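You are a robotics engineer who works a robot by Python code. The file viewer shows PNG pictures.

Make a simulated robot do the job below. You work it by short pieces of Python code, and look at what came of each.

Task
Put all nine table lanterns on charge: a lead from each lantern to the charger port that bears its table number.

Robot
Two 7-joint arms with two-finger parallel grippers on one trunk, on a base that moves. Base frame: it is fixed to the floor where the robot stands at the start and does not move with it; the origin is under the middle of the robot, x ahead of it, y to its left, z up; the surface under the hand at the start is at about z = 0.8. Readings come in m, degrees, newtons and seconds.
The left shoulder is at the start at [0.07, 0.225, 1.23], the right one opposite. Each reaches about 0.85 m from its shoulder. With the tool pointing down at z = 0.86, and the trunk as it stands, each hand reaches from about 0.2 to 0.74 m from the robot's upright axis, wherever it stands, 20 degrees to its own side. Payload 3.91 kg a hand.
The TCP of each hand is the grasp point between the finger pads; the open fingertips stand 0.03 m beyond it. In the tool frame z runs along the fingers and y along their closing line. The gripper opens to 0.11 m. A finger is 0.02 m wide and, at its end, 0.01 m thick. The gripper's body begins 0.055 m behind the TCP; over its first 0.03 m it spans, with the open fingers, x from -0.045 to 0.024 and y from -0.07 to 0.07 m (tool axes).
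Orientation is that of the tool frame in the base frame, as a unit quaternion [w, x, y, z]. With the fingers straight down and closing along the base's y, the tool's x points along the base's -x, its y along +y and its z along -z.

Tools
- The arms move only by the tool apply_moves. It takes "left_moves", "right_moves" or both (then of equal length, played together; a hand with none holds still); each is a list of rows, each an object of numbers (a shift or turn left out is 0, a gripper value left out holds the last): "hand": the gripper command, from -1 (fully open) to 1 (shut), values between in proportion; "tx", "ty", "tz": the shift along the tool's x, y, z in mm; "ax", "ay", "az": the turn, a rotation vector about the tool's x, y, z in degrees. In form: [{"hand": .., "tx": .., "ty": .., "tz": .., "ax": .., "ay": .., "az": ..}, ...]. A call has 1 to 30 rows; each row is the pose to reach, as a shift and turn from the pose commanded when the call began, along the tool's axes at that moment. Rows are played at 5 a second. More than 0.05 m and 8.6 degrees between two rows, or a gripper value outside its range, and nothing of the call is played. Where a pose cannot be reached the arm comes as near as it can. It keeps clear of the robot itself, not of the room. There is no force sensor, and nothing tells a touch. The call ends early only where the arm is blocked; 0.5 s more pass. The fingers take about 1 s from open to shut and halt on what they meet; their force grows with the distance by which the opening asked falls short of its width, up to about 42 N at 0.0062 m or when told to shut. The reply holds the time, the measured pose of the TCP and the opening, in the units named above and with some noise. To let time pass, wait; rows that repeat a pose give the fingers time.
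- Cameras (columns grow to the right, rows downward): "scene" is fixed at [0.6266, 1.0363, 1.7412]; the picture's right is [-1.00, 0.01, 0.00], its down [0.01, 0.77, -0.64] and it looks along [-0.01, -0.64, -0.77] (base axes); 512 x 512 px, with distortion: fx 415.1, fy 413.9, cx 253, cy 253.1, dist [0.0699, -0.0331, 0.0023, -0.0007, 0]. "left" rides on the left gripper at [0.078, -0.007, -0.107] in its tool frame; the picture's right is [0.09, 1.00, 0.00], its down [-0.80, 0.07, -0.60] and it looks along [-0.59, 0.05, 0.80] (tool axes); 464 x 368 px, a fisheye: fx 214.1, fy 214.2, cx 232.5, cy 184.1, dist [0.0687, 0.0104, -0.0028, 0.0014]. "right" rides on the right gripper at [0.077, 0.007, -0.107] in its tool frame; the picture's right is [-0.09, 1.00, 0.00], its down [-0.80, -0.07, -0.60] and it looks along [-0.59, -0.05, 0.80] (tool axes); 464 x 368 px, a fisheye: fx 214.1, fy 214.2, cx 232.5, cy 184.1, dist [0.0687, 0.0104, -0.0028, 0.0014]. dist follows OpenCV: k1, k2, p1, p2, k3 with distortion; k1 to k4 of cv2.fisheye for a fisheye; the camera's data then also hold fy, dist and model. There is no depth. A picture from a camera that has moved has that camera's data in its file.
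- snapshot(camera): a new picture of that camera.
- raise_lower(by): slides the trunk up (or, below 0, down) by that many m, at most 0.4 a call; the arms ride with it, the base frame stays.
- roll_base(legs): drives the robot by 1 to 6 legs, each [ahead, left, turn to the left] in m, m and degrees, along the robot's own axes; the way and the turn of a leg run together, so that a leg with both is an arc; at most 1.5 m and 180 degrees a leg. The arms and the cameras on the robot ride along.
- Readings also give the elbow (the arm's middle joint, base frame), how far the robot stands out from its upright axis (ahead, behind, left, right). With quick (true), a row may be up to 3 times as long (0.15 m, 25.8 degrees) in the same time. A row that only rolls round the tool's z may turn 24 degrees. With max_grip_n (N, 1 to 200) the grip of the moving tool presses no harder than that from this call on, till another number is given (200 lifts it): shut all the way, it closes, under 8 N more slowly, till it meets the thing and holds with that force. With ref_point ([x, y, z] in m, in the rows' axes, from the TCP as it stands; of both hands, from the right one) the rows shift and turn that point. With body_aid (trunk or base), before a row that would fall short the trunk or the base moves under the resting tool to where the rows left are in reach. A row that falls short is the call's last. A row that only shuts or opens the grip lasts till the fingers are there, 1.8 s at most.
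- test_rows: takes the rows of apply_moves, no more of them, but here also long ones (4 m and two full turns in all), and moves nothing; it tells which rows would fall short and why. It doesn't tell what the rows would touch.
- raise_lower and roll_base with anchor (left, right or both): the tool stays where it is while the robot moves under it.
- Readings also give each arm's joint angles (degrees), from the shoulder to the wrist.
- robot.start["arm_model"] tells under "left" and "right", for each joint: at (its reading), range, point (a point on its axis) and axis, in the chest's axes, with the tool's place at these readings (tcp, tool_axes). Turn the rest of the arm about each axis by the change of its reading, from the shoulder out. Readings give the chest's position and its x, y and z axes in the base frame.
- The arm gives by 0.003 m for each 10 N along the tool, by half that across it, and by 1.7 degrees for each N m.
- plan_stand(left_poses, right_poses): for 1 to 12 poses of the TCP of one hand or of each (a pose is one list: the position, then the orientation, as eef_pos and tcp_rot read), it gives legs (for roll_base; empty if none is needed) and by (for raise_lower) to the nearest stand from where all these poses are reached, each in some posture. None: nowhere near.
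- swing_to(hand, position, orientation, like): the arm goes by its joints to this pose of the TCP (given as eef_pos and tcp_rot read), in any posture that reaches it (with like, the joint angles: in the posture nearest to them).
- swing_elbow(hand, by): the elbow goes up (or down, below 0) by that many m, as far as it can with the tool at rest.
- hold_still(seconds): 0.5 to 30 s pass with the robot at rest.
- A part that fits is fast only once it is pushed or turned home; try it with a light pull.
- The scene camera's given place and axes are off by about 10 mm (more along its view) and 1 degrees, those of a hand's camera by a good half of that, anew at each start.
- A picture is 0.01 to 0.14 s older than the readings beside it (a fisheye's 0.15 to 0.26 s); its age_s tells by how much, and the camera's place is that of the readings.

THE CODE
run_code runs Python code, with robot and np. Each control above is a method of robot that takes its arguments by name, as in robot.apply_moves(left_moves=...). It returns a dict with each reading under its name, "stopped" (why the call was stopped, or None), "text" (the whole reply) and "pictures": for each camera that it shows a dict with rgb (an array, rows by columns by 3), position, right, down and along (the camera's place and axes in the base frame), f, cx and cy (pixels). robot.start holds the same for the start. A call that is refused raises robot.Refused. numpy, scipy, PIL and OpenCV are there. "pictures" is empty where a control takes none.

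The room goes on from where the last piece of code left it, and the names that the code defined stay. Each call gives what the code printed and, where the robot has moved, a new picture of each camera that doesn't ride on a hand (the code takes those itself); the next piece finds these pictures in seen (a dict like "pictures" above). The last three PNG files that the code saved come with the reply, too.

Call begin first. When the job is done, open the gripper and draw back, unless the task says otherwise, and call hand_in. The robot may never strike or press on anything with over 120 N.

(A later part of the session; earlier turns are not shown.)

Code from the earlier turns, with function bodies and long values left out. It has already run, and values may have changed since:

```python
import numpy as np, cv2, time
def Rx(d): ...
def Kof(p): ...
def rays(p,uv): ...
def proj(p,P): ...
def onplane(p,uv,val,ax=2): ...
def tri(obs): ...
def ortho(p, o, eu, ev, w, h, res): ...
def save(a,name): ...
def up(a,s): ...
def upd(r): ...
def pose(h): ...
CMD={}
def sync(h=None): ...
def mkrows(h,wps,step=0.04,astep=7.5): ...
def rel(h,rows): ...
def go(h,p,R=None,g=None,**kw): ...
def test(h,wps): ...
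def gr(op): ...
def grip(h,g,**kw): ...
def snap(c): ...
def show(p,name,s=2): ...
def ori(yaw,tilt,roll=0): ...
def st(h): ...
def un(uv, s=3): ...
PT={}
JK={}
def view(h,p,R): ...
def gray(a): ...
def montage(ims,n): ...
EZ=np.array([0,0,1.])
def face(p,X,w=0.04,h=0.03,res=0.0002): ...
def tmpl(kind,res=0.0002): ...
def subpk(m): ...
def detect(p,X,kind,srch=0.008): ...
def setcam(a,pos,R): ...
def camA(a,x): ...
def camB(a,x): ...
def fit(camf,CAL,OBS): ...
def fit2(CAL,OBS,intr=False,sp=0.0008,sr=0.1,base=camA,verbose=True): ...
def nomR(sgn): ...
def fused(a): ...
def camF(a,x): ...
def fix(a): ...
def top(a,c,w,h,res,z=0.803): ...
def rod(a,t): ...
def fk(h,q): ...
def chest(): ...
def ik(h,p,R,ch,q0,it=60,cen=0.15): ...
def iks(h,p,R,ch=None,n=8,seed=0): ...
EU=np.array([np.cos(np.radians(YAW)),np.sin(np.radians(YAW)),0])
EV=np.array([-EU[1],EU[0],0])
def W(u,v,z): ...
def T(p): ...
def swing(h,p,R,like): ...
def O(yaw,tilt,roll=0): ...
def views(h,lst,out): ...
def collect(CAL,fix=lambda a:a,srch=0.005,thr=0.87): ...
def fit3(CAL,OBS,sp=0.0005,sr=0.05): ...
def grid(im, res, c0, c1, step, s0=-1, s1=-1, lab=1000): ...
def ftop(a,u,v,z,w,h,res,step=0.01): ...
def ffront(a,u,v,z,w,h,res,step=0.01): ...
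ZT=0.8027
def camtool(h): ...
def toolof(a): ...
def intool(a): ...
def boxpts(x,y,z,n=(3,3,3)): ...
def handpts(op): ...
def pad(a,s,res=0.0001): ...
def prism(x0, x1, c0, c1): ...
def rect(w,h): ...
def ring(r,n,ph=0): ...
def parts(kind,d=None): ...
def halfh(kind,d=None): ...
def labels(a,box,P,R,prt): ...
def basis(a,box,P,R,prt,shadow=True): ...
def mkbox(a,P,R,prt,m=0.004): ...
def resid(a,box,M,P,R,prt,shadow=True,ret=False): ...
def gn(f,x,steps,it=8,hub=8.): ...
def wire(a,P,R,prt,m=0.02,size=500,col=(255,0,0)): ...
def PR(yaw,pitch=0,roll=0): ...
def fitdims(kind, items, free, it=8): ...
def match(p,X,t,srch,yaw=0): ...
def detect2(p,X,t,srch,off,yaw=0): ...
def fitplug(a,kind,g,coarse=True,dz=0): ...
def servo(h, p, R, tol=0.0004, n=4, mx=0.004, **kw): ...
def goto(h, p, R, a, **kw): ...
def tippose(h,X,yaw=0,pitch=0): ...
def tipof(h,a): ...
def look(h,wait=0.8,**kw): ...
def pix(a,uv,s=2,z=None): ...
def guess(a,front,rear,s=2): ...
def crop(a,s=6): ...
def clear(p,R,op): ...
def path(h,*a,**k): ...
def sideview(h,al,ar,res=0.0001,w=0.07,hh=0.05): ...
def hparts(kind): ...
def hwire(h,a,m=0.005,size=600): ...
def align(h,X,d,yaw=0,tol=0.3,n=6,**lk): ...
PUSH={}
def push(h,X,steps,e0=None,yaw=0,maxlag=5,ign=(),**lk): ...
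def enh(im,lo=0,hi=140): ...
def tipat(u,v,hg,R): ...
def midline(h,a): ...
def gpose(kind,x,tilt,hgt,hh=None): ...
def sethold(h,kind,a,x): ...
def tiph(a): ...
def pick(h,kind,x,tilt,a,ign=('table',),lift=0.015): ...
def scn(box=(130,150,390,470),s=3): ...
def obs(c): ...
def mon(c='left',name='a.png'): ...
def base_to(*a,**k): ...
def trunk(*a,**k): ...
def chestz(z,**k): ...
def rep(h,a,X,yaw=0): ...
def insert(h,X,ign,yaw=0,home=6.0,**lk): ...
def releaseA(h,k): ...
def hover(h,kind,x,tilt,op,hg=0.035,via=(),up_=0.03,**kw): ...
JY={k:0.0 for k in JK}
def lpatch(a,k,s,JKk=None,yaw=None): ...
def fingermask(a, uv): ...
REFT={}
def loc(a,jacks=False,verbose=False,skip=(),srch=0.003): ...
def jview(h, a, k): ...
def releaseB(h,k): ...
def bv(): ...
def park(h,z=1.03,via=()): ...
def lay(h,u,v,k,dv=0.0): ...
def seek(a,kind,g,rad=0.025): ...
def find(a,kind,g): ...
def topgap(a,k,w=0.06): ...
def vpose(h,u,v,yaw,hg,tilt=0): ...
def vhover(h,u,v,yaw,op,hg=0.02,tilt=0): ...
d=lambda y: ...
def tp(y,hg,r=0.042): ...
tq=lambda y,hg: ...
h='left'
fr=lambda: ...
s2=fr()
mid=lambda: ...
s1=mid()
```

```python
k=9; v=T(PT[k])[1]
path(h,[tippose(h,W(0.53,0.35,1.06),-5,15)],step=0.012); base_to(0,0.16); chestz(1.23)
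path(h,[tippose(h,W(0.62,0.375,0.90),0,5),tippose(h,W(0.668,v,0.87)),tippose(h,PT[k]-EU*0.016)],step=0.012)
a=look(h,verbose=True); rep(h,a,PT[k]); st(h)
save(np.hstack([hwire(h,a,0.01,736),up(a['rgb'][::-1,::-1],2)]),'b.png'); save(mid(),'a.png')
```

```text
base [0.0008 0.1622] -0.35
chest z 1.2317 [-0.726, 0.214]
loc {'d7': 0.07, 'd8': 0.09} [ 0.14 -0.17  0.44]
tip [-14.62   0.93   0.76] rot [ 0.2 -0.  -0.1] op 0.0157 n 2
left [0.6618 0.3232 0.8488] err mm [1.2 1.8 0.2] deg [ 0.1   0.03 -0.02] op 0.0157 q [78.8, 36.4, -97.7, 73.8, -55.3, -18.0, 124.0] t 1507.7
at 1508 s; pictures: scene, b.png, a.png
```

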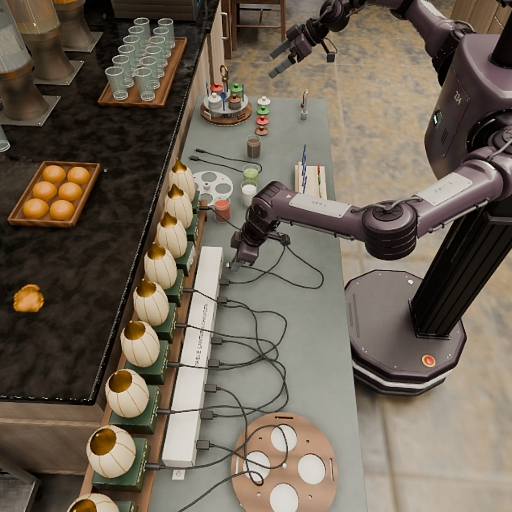

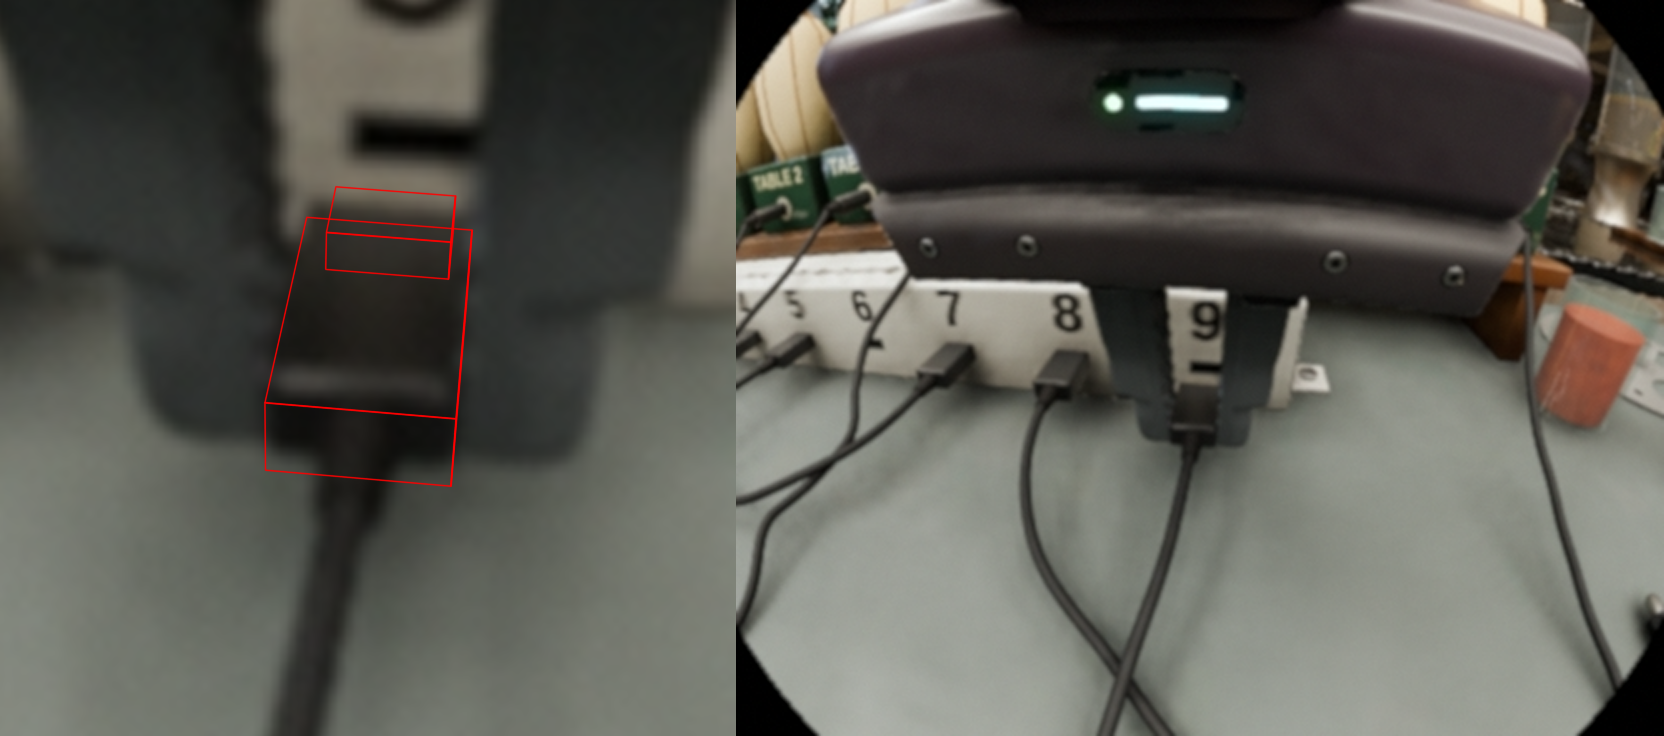

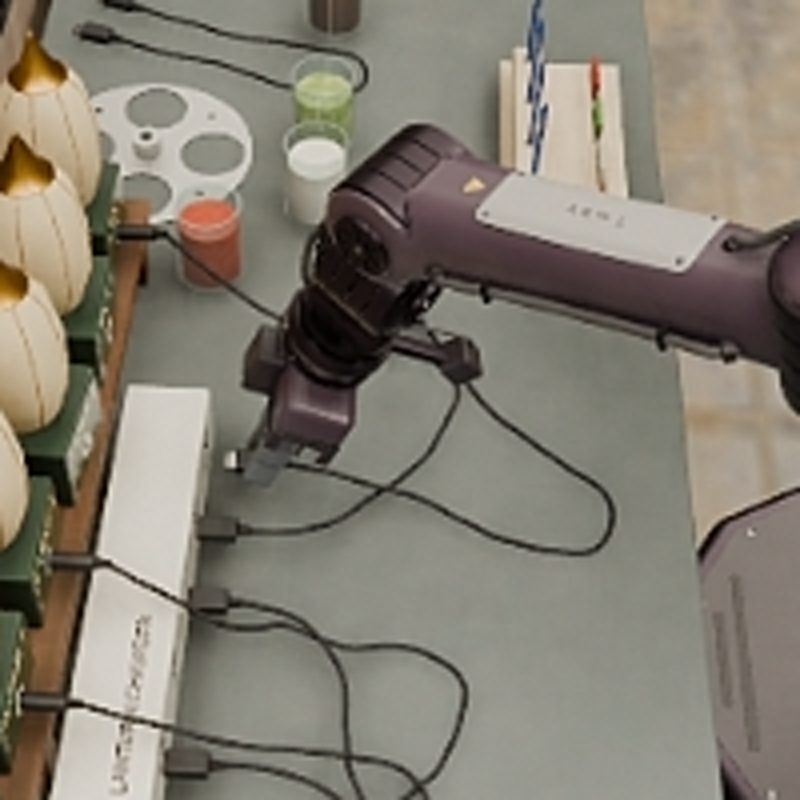

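```python
ok=insert(h,PT[k],('charger',),home=4.8)
if ok: releaseA(h,k)
save(mid(),'a.png')
```

```text
tip [-14.62   0.92   0.78] rot [ 0.2 -0.  -0.1] op 0.0157 n 2
tip [-4.2  -0.28  0.11] rot [ 0.1  0.1 -0. ] op 0.0157 n 2
tip [-1.5   0.29 -0.41] rot [ 0.1  0.3 -0.1] op 0.0157 n 2    lag 0.3
tip [-0.05 -0.07 -0.54] rot [ 0.3  0.4 -0.1] op 0.0157 n 2    lag 1.36
tip [ 1.33  0.14 -0.64] rot [ 0.3  0.7 -0.1] op 0.0157 n 2    lag 2.47
tip [ 2.23  0.06 -0.43] rot [ 0.2  0.9 -0. ] op 0.0157 n 2    lag 4.07
tip [ 5.55  0.1  -0.48] rot [ 0.1  0.6 -0.1] op 0.0157 n 2    lag 2.35
tip [ 6.54  0.15 -0.53] rot [0.2 0.6 0. ] op 0.0157 n 2    lag 2.96
tip [ 6.55  0.12 -0.51] rot [ 0.2  0.8 -0. ] op 0.0157 n 2    lag 4.55
tip [ 6.65  0.22 -0.69] rot [ 0.3  0.9 -0. ] op 0.0157 n 2    lag 6.05
tip [ 6.45  0.12 -0.66] rot [ 0.3  1.1 -0.2] op 0.0157 n 2    lag 7.86
tip [ 6.43  0.13 -0.47] rot [ 0.1  0.4 -0.1] op 0.0157 n 2    lag 0.31
tip [ 6.52  0.18 -0.65] rot [0.2 0.2 0. ] op 0.0157 n 2    lag -1.37
tip [ 6.52  0.17 -0.68] rot [ 0.2  0.3 -0. ] op 0.0157 n 2    lag 0.43
home depth 6.45 gave on pull -0.07 now [ 6.52  0.17 -0.68]
at 1528 s; pictures: scene, c.png, a.png
```

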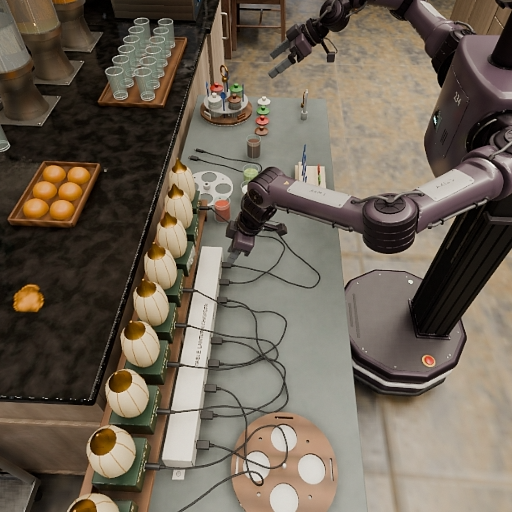

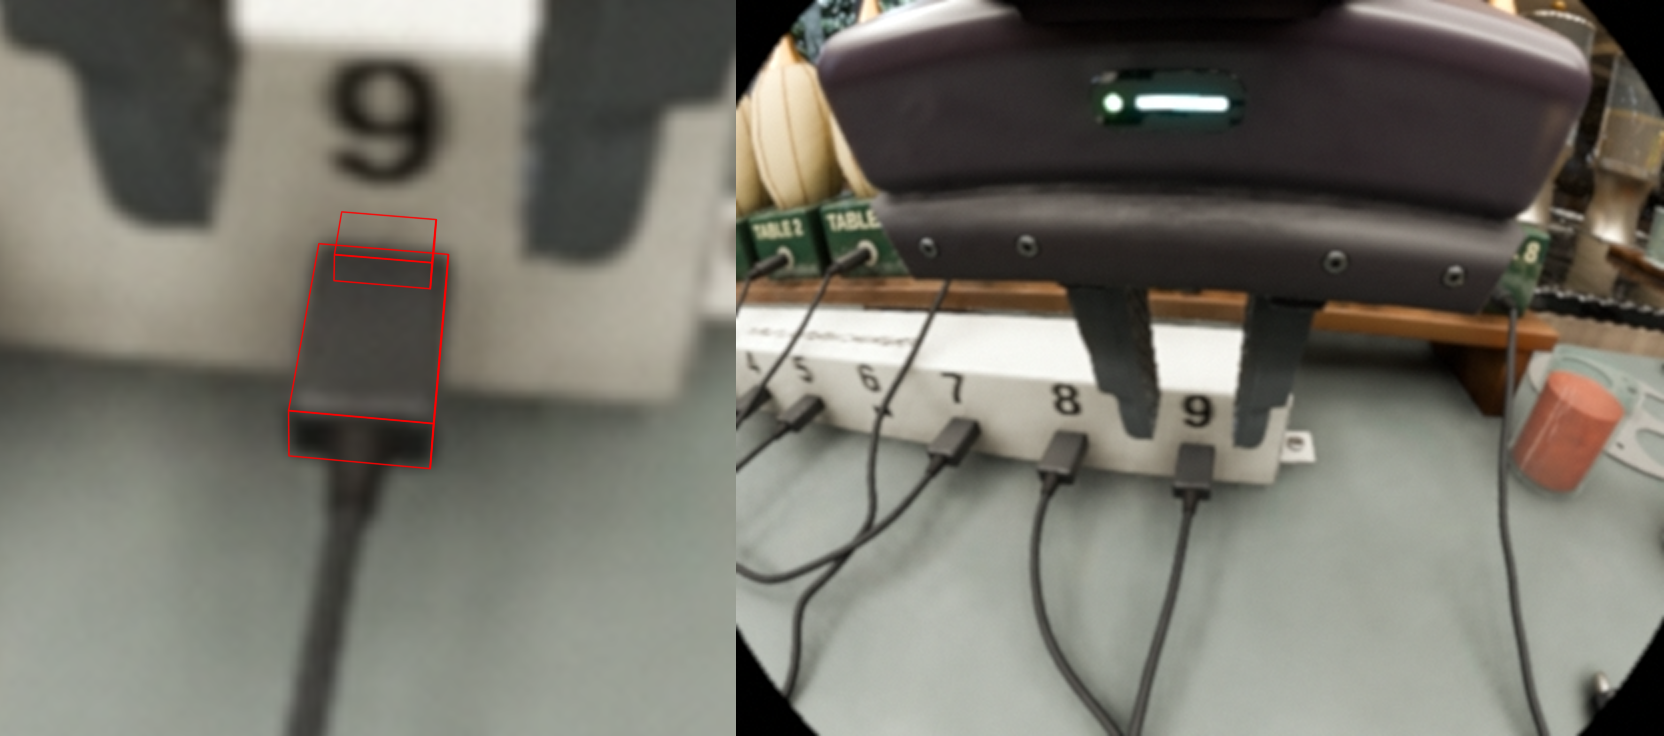

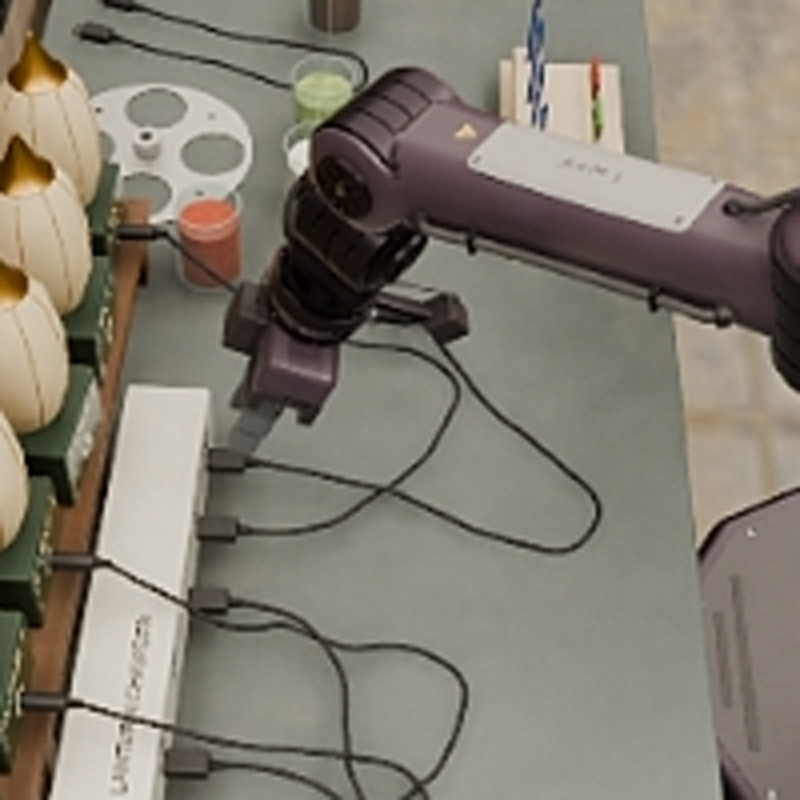

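```python
path(h,[(W(0.61,0.35,0.97),O(0,25))]); base_to(0,0.03)
path(h,[(W(0.595,0.19,0.945),O(-8,25))]); a=look(h,verbose=True); st(h)
save(np.hstack([ftop(a,0.60,0.19,ZT+0.004,0.2,0.2,0.2/736),up(a['rgb'][::-1,::-1],2)]),'b.png')
```

```text
base [0.0024 0.021 ] 0.05
left [0.6056 0.1469 0.9441] err mm [-1.3 -0.6 -0.9] deg [0.19 0.12 0.09] op 0.0268 q [85.9, 41.8, -92.6, 93.3, -65.8, -20.2, 129.5] t 1533.7
at 1534 s; pictures: scene, b.png
```

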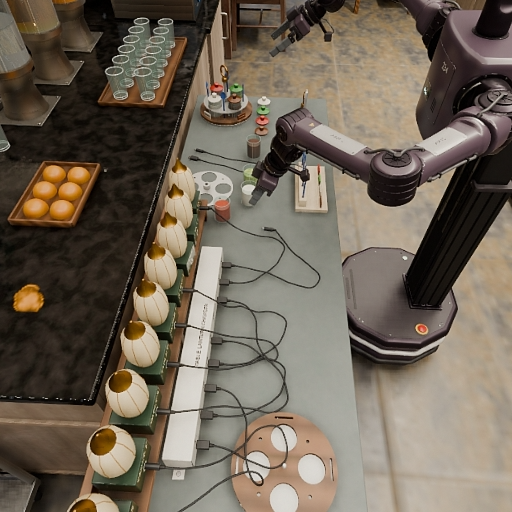

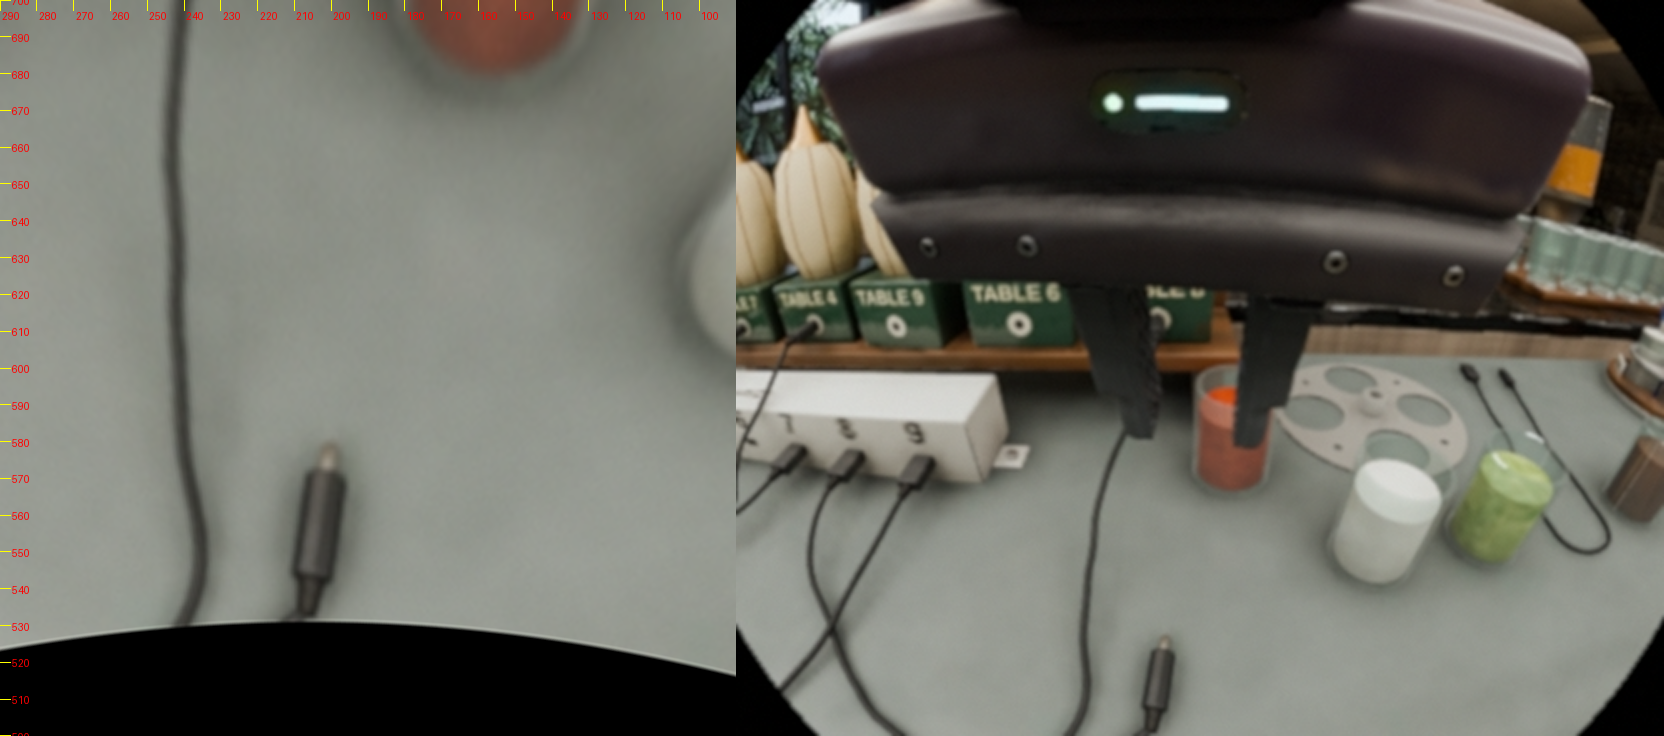

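```python
a,x=hover(h,'B',np.array([0.569,0.2015,-7.]),28,0.023)
pick(h,'B',x,28,a)
```

```text
left [0.5531 0.1657 0.8655] err mm [-1.1 -0.1 -1.1] deg [-0.04  0.21 -0.09] op 0.0227 q [77.0, 49.7, -98.0, 103.5, -51.7, -31.0, 127.0] t 1537.0
seek [0.5726 0.2012 2.    ] 0.69 fit [ 0.5693  0.2012 -7.9537] 4.7
x [ 0.5693  0.2012 -7.9537] x1 [ 0.5655  0.2014 -7.7574] 8.47319476185723
tip height -0.49 n 0
x0 [ 0.5671  0.2021 -5.2883] 9.327547814447112
op 0.0104
held [-13.4655   0.35    33.9234] tilt 27.86411233605778
op 0.0104
at 1545 s; pictures: scene, b.png, a.png
```

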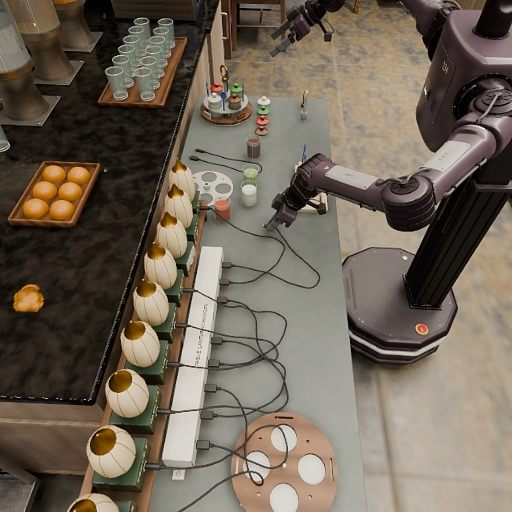

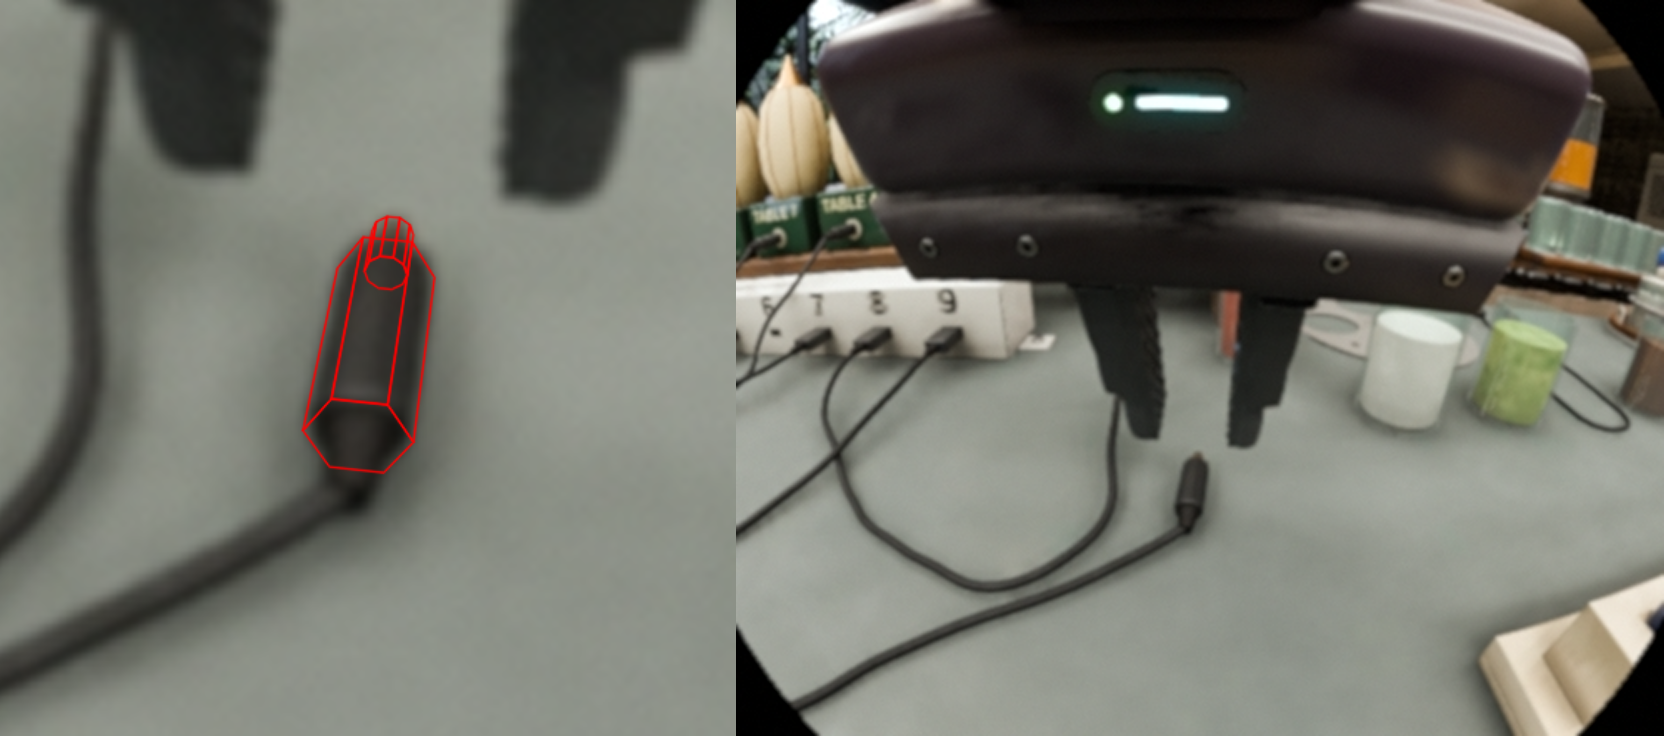

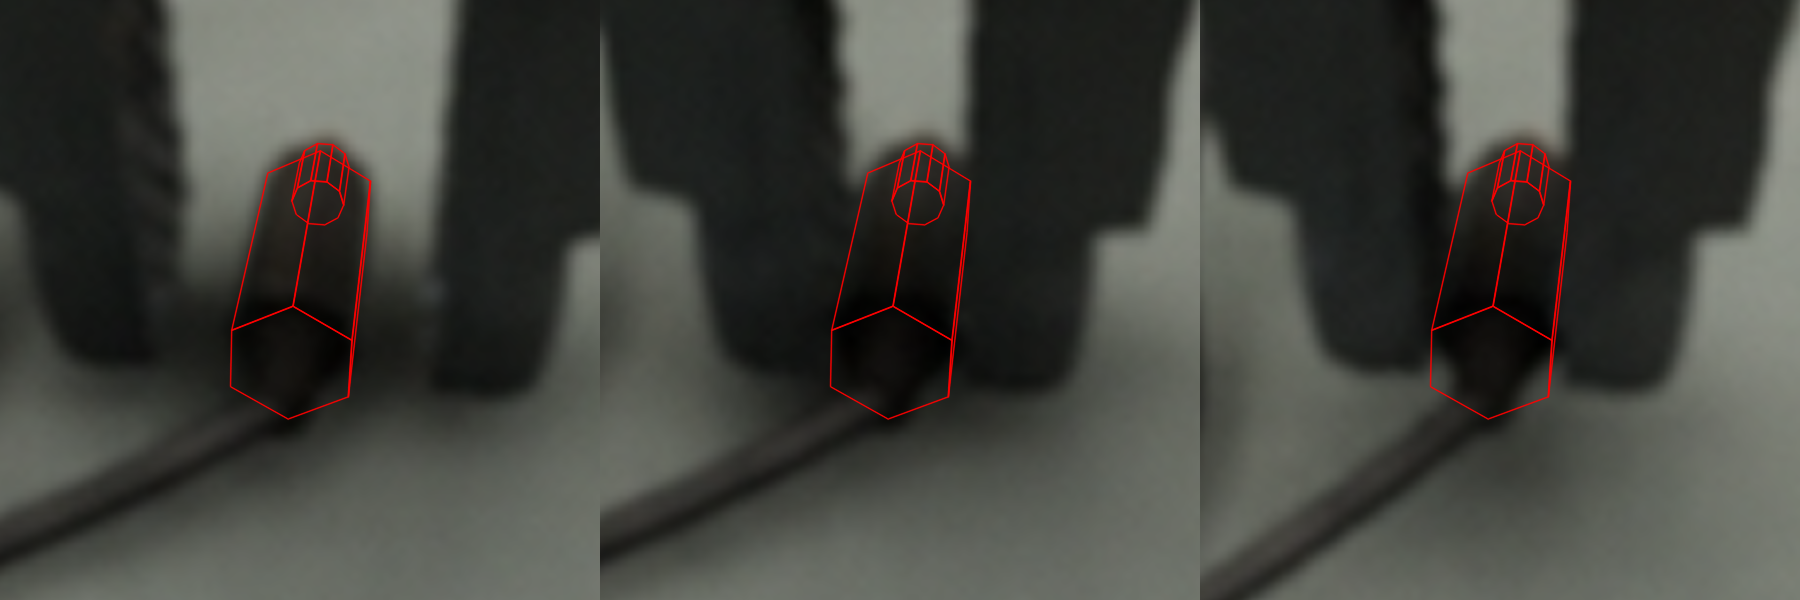

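```python
k=9
path(h,[tippose(h,W(0.58,0.23,0.96),-5,0)],step=0.012); base_to(0,0.20)
path(h,[tippose(h,W(0.67,0.41,0.96),0,0),tippose(h,W(0.70,0.412,0.91),0,0),tippose(h,JK[k]-EU*0.025)],step=0.012); st(h)
a=look(h,jacks=(4,6,7,8),verbose=True); rep(h,a,JK[k]); jview(h,a,k); save(mid(),'a.png')
```

```text
base [0.0025 0.1986] -0.25
left [0.7248 0.3598 0.9135] err mm [ 0.5 -1.9 -1. ] deg [ 0.13 -0.05 -0.29] op 0.0104 q [82.2, 32.5, -92.9, 64.4, -56.0, -16.9, 117.3] t 1554.5
loc {'d7': 0.15, 'd8': 0.14, 'd9': 0.18, 't7l': 0.12, 't7r': 0.1, 't4l': 0.21, 't4r': 0.39, 'j6': 0.05, 't6l': 0.06, 't6r': 0.06, 't8l': 0.29, 't8r': 0.26} [-0.15  0.56 -0.47]
tip [-24.68  -1.01  -0.54] rot [-0.   0.1 -0.3] op 0.0104 n 12
at 1555 s; pictures: scene, b.png, a.png
```

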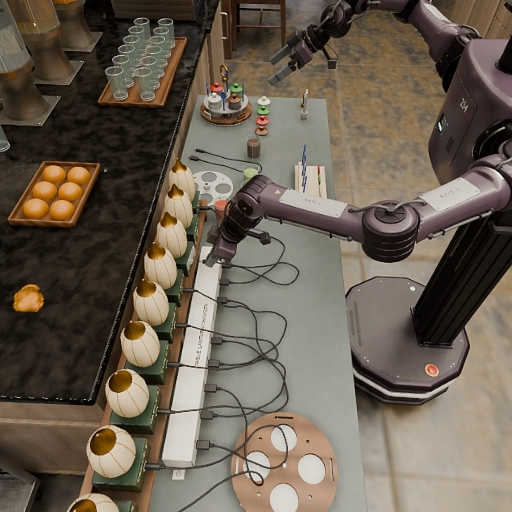

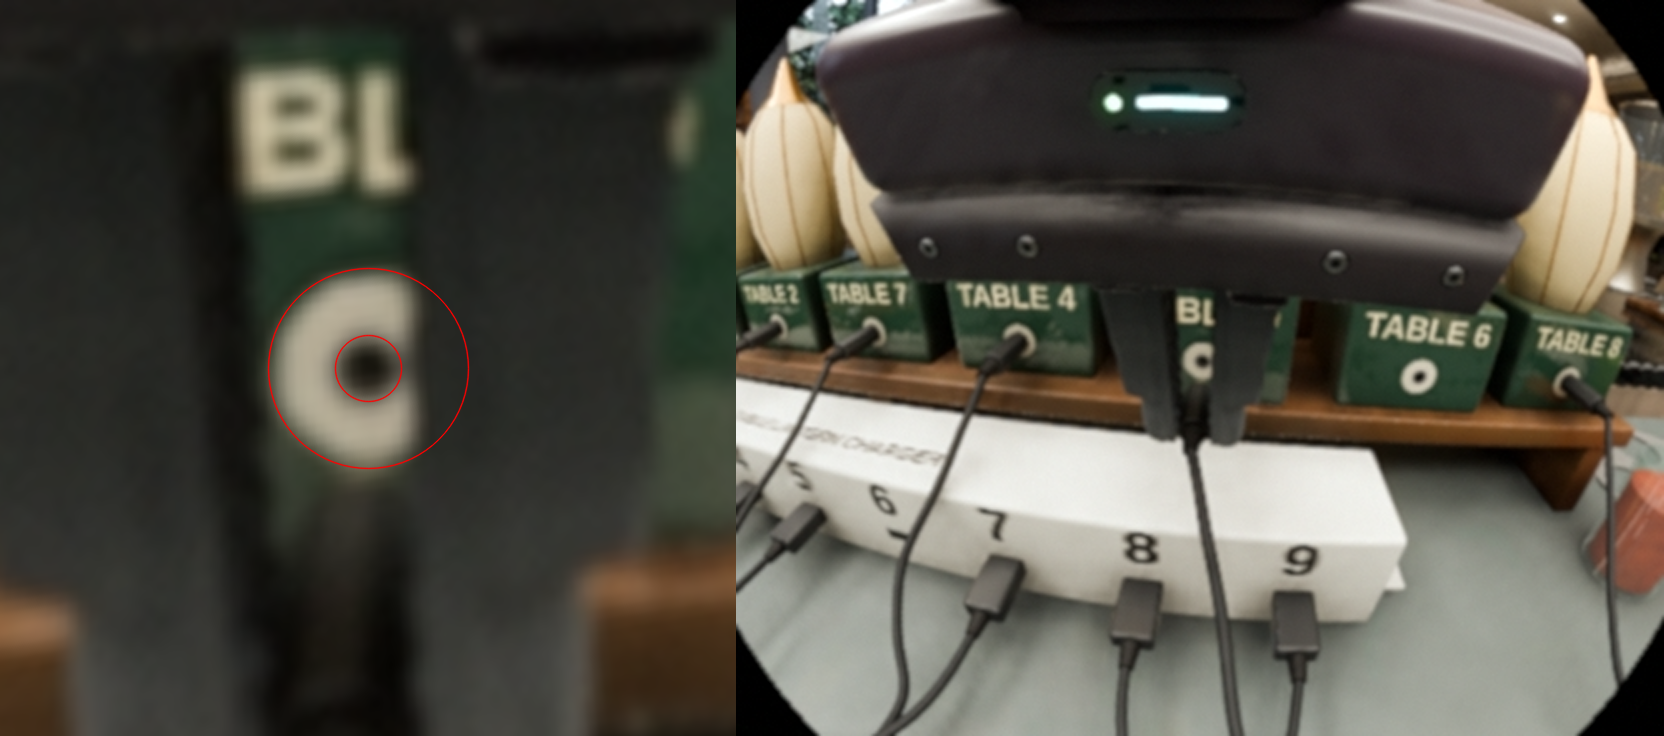

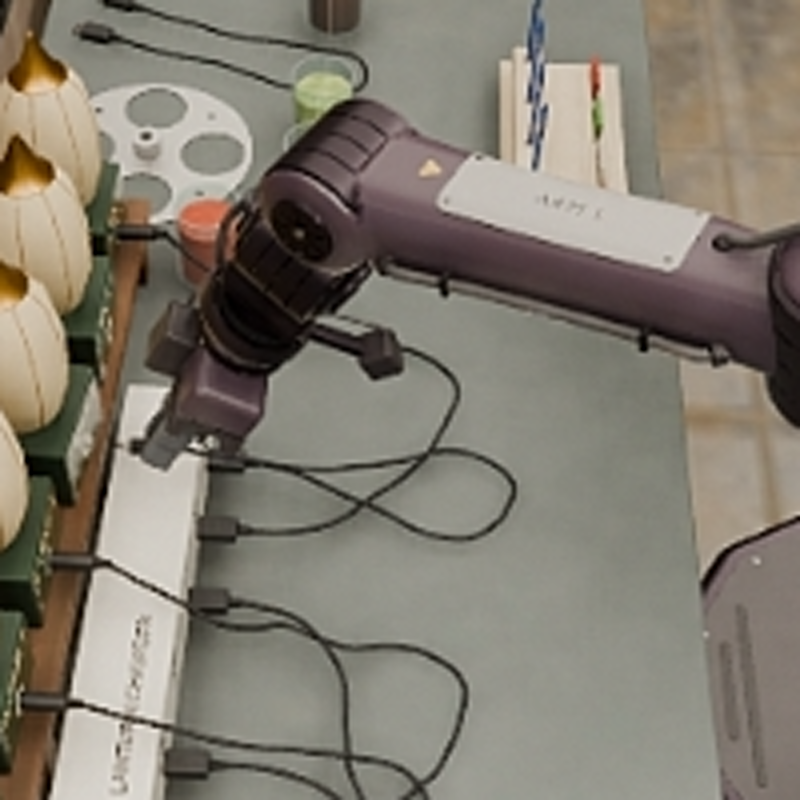

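```python
X=W(0.766,0.3965,0.8908); lk=dict(jacks=(4,6,7,8)); ig=('base9','globe9')
PUSH['on']=False; a,e=align(h,X,0.016,0,tol=0.8,n=3,**lk); PUSH['on']=True
a,e=push(h,X,[3,3,3,2.5,2.5,2,1.5,1.5,1.5,1.5,1.5],e,0,3.6,ig,**lk); PUSH['on']=False
go(h,CMD[h][0]-EU*0.025,ign=ig,mg=0.001)
JK9=JK[9].copy(); JK[9]=W(0.766,0.408,0.8908); JY[9]=0
path(h,[tippose(h,JK[9]-EU*0.025)]); a=look(h,verbose=True,**lk); rep(h,a,JK[9]); jview(h,a,9)
```

```text
tip [-33.01  14.81  -0.42] rot [-0.   0.1 -0.3] op 0.0104 n 12
tip [-16.98  -0.38   0.75] rot [-0.1  0.1 -0.3] op 0.0104 n 10
tip [-15.12   0.19   0.55] rot [-0.   0.2 -0.3] op 0.0104 n 8    lag 1.14
tip [-14.96   0.23   0.55] rot [ 0.   0.6 -0.5] op 0.0104 n 8    lag 3.97
loc {'d8': 0.2, 'd9': 0.26, 't7l': 0.09, 't7r': 0.1, 't4l': 0.19, 't4r': 0.41, 'j6': 0.04, 't6l': 0.05, 't6r': 0.06, 't8l': 0.3} [-0.49  0.85 -0.48]
tip [-24.51  -0.22  -1.32] rot [-0.   0.  -0.3] op 0.0104 n 10
at 1562 s; pictures: scene, a.png, b.png
```

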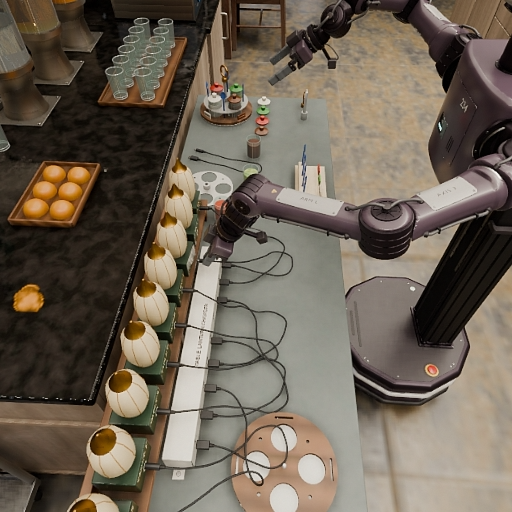

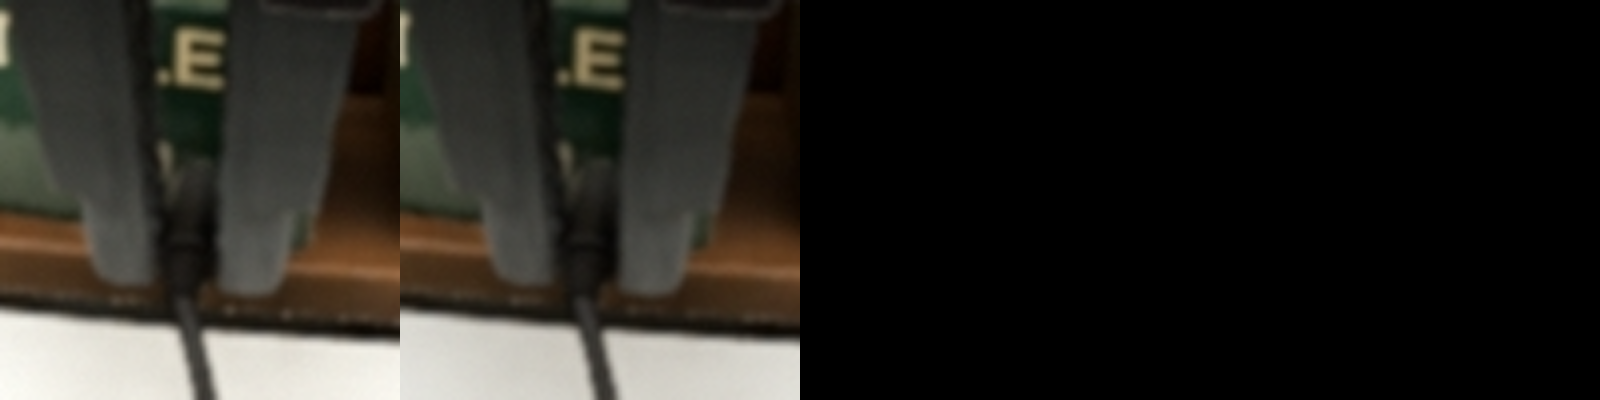

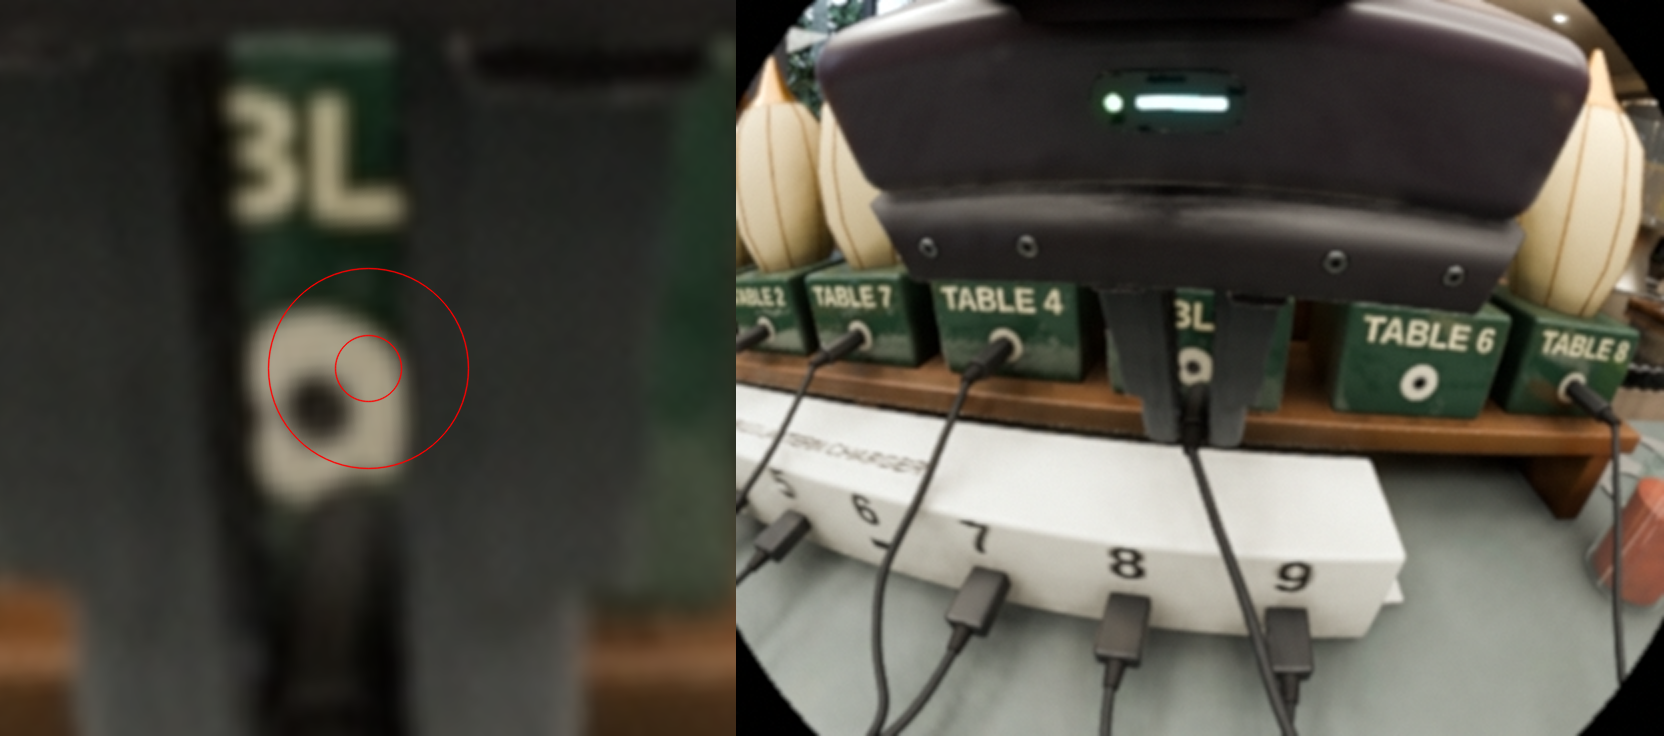

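```python
PUSH['on']=False; a,e=align(h,X,0.019,0,tol=0.8,n=3,**lk); PUSH['on']=True
a,e=push(h,X,[3,3,2,1.5,1.5,2,2,2,2,1.5,1.5,1.5,1.5],e,0,6.0,ig,**lk); PUSH['on']=False
save(up(a['rgb'][::-1,::-1],2),'b.png'); save(mid(),'c.png')
go(h,CMD[h][0]-EU*0.015,ign=ig,mg=0.001)
```

```text
tip [-24.48  11.06  -1.23] rot [-0.   0.  -0.3] op 0.0104 n 10
tip [-19.34  -0.98   0.27] rot [-0.1  0.1 -0.3] op 0.0104 n 10
tip [-19.45  -0.82   0.25] rot [-0.1  0.1 -0.3] op 0.0104 n 10
tip [-16.49  -0.35   0.46] rot [-0.1 -0.  -0.3] op 0.0104 n 9    lag 0.03
tip [-15.15   0.08   0.32] rot [-0.1  0.3 -0.4] op 0.0104 n 8    lag 1.7
tip [-14.91  -0.04   0.27] rot [ 0.1  0.5 -0.2] op 0.0104 n 8    lag 3.46
tip [-14.89  -0.02   0.27] rot [ 0.1  0.7 -0.3] op 0.0104 n 8    lag 4.94
tip [-13.63  -0.38   0.62] rot [ 0.   0.7 -0.4] op 0.0104 n 8    lag 5.18
tip [-11.08  -0.79   0.98] rot [-0.1  0.6 -0.5] op 0.0104 n 7    lag 4.63
tip [-6.41 -1.32  1.55] rot [-0.1  0.4 -0.6] op 0.0104 n 7    lag 1.96
tip [-6.02 -1.33  1.61] rot [-0.1  0.6 -0.6] op 0.0104 n 7    lag 3.57
tip [-5.93 -1.39  1.57] rot [-0.1  0.9 -0.5] op 0.0104 n 7    lag 5.48
tip [-4.65 -2.43  1.44] rot [-0.2  0.9 -0.7] op 0.0104 n 7    lag 5.7
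tip [-4.65 -2.3   1.43] rot [-0.1  1.1 -0.8] op 0.0104 n 7    lag 7.2
at 1581 s; pictures: scene, a.png, b.png, c.png
```

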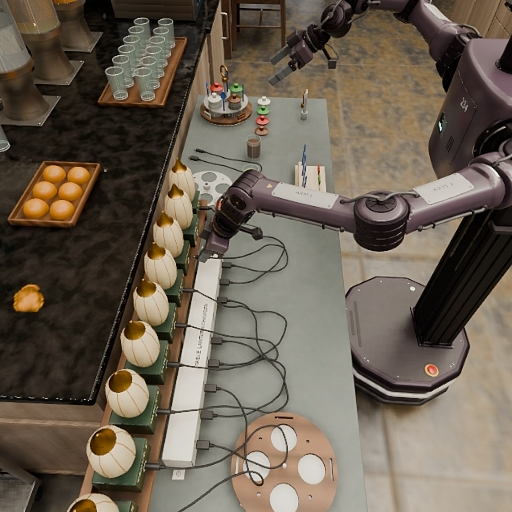

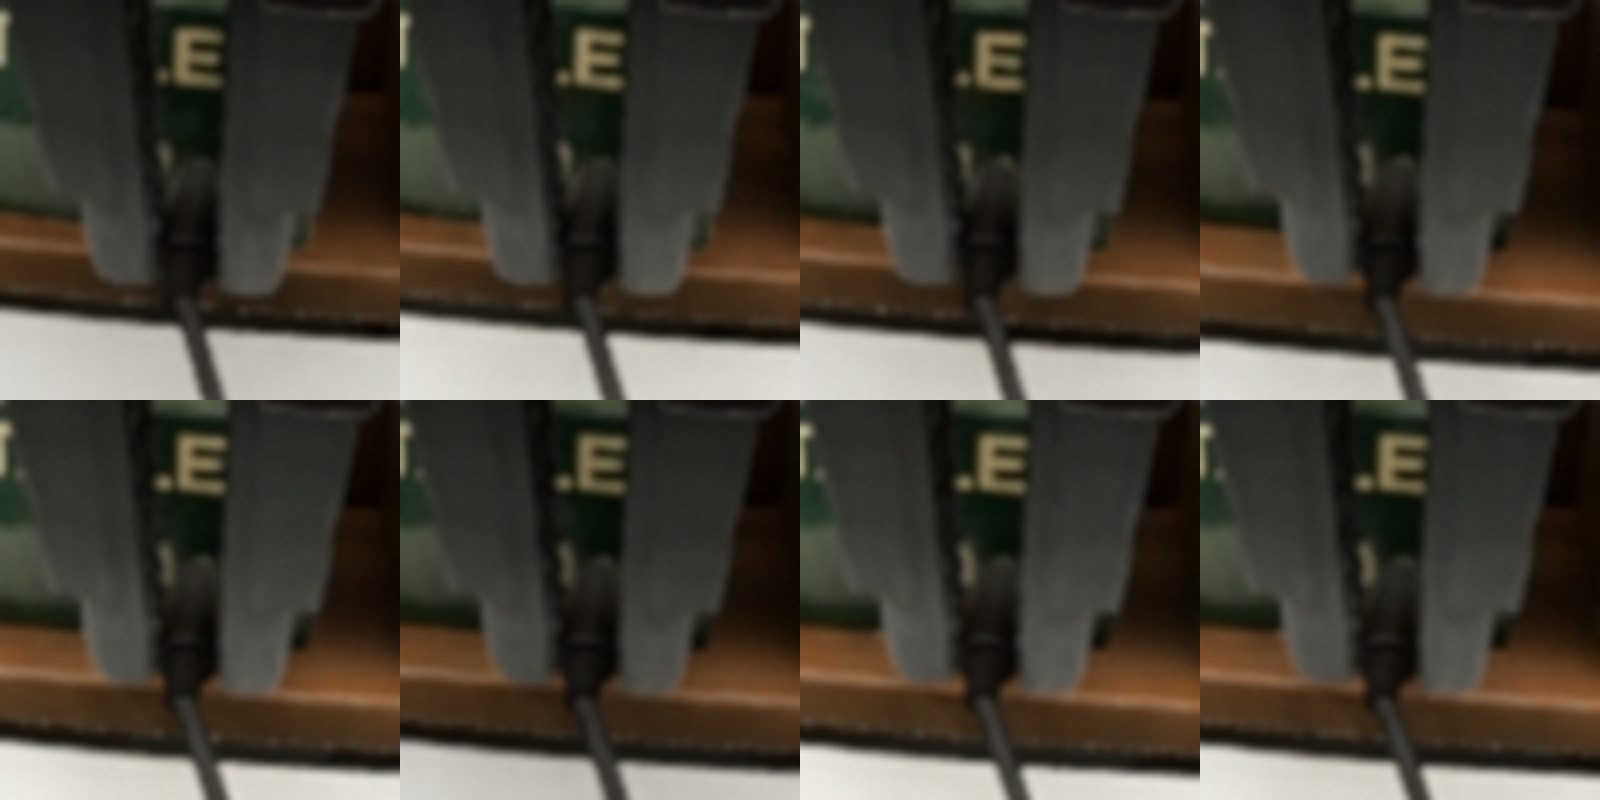

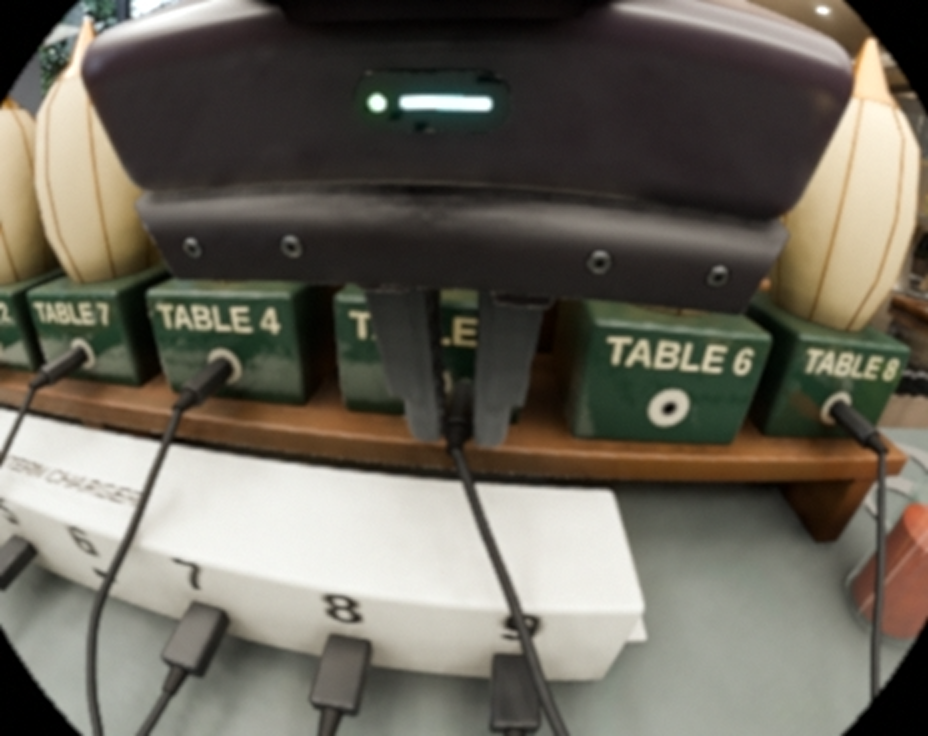

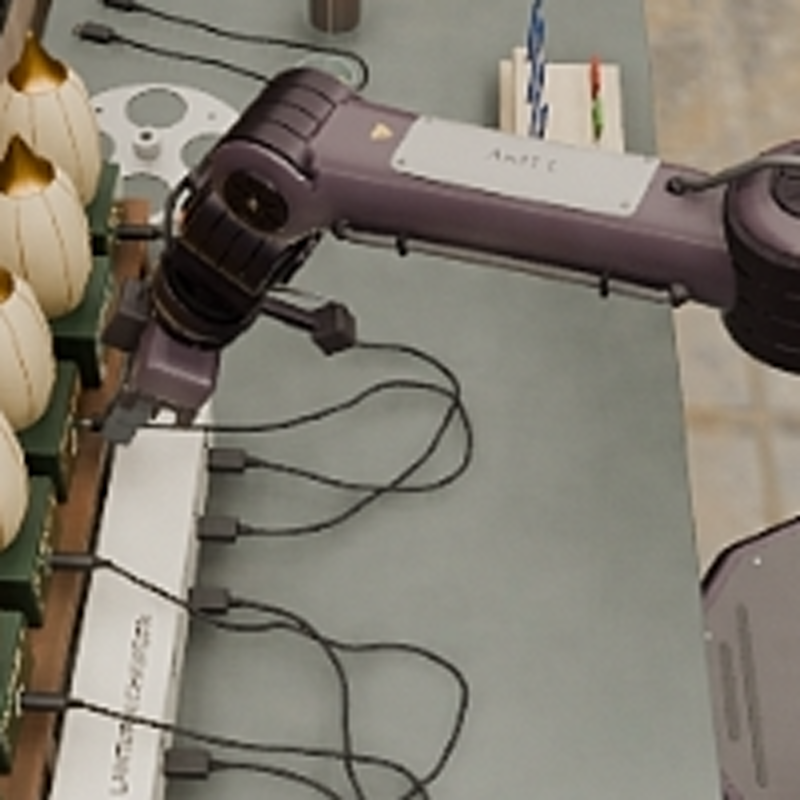

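```python
V=[]
for dv in (-0.05,0.05):
    path(h,[tippose(h,W(0.728,0.408+dv,0.902))]); V.append(look(h,verbose=True,**lk))
ims=[]
for a in V:
    im=ortho(a,JK[9]+EZ*0.008,-EV,-EZ,0.0900,0.0736,0.0001)
    for r in (33,100): cv2.circle(im,(450,448),r,(255,0,0),1,cv2.LINE_AA)
    ims.append(im)
    uv,s,Y=detect(a,JK[9],'jack',0.007); print('jack',T(Y),s)
    for sd in (1,-1):
        Xt=JK[9]+EZ*0.0235+EV*sd*0.02; t=REFT[9,sd]; uv,s,Y=detect2(a,Xt,t,0.007,(t.shape[1]/2,t.shape[0]/2),0); print('text',sd,((T(Y)-T(Xt))*1000).round(2),round(s,2))
save(np.hstack(ims),'b.png')
```

```text
loc {'d8': 0.12, 'd9': 0.19, 't7l': 0.12, 't7r': 0.08, 't4l': 0.19, 't4r': 0.38, 'j6': 0.07, 't6r': 0.07, 't8l': 0.32, 't8r': 0.09} [-0.6  -0.62 -0.31]
loc {'d7': 0.09, 'd9': 0.13, 't7l': 0.1, 't7r': 0.04, 't4l': 0.34, 'j6': 0.08, 't6l': 0.13, 't6r': 0.1, 't8l': 0.42} [-0.18 -0.38  0.15]
jack [0.766  0.4097 0.891 ] 0.9131254
text 1 [0.   1.02 0.42] 0.99
text -1 [ 0.    1.72 -3.87] 0.17
jack [0.766  0.4092 0.8909] 0.95724934
text 1 [ 0.   -5.33 -0.01] 0.55
text -1 [-0.    1.23  0.09] 0.99
at 1585 s; pictures: scene, b.png
```

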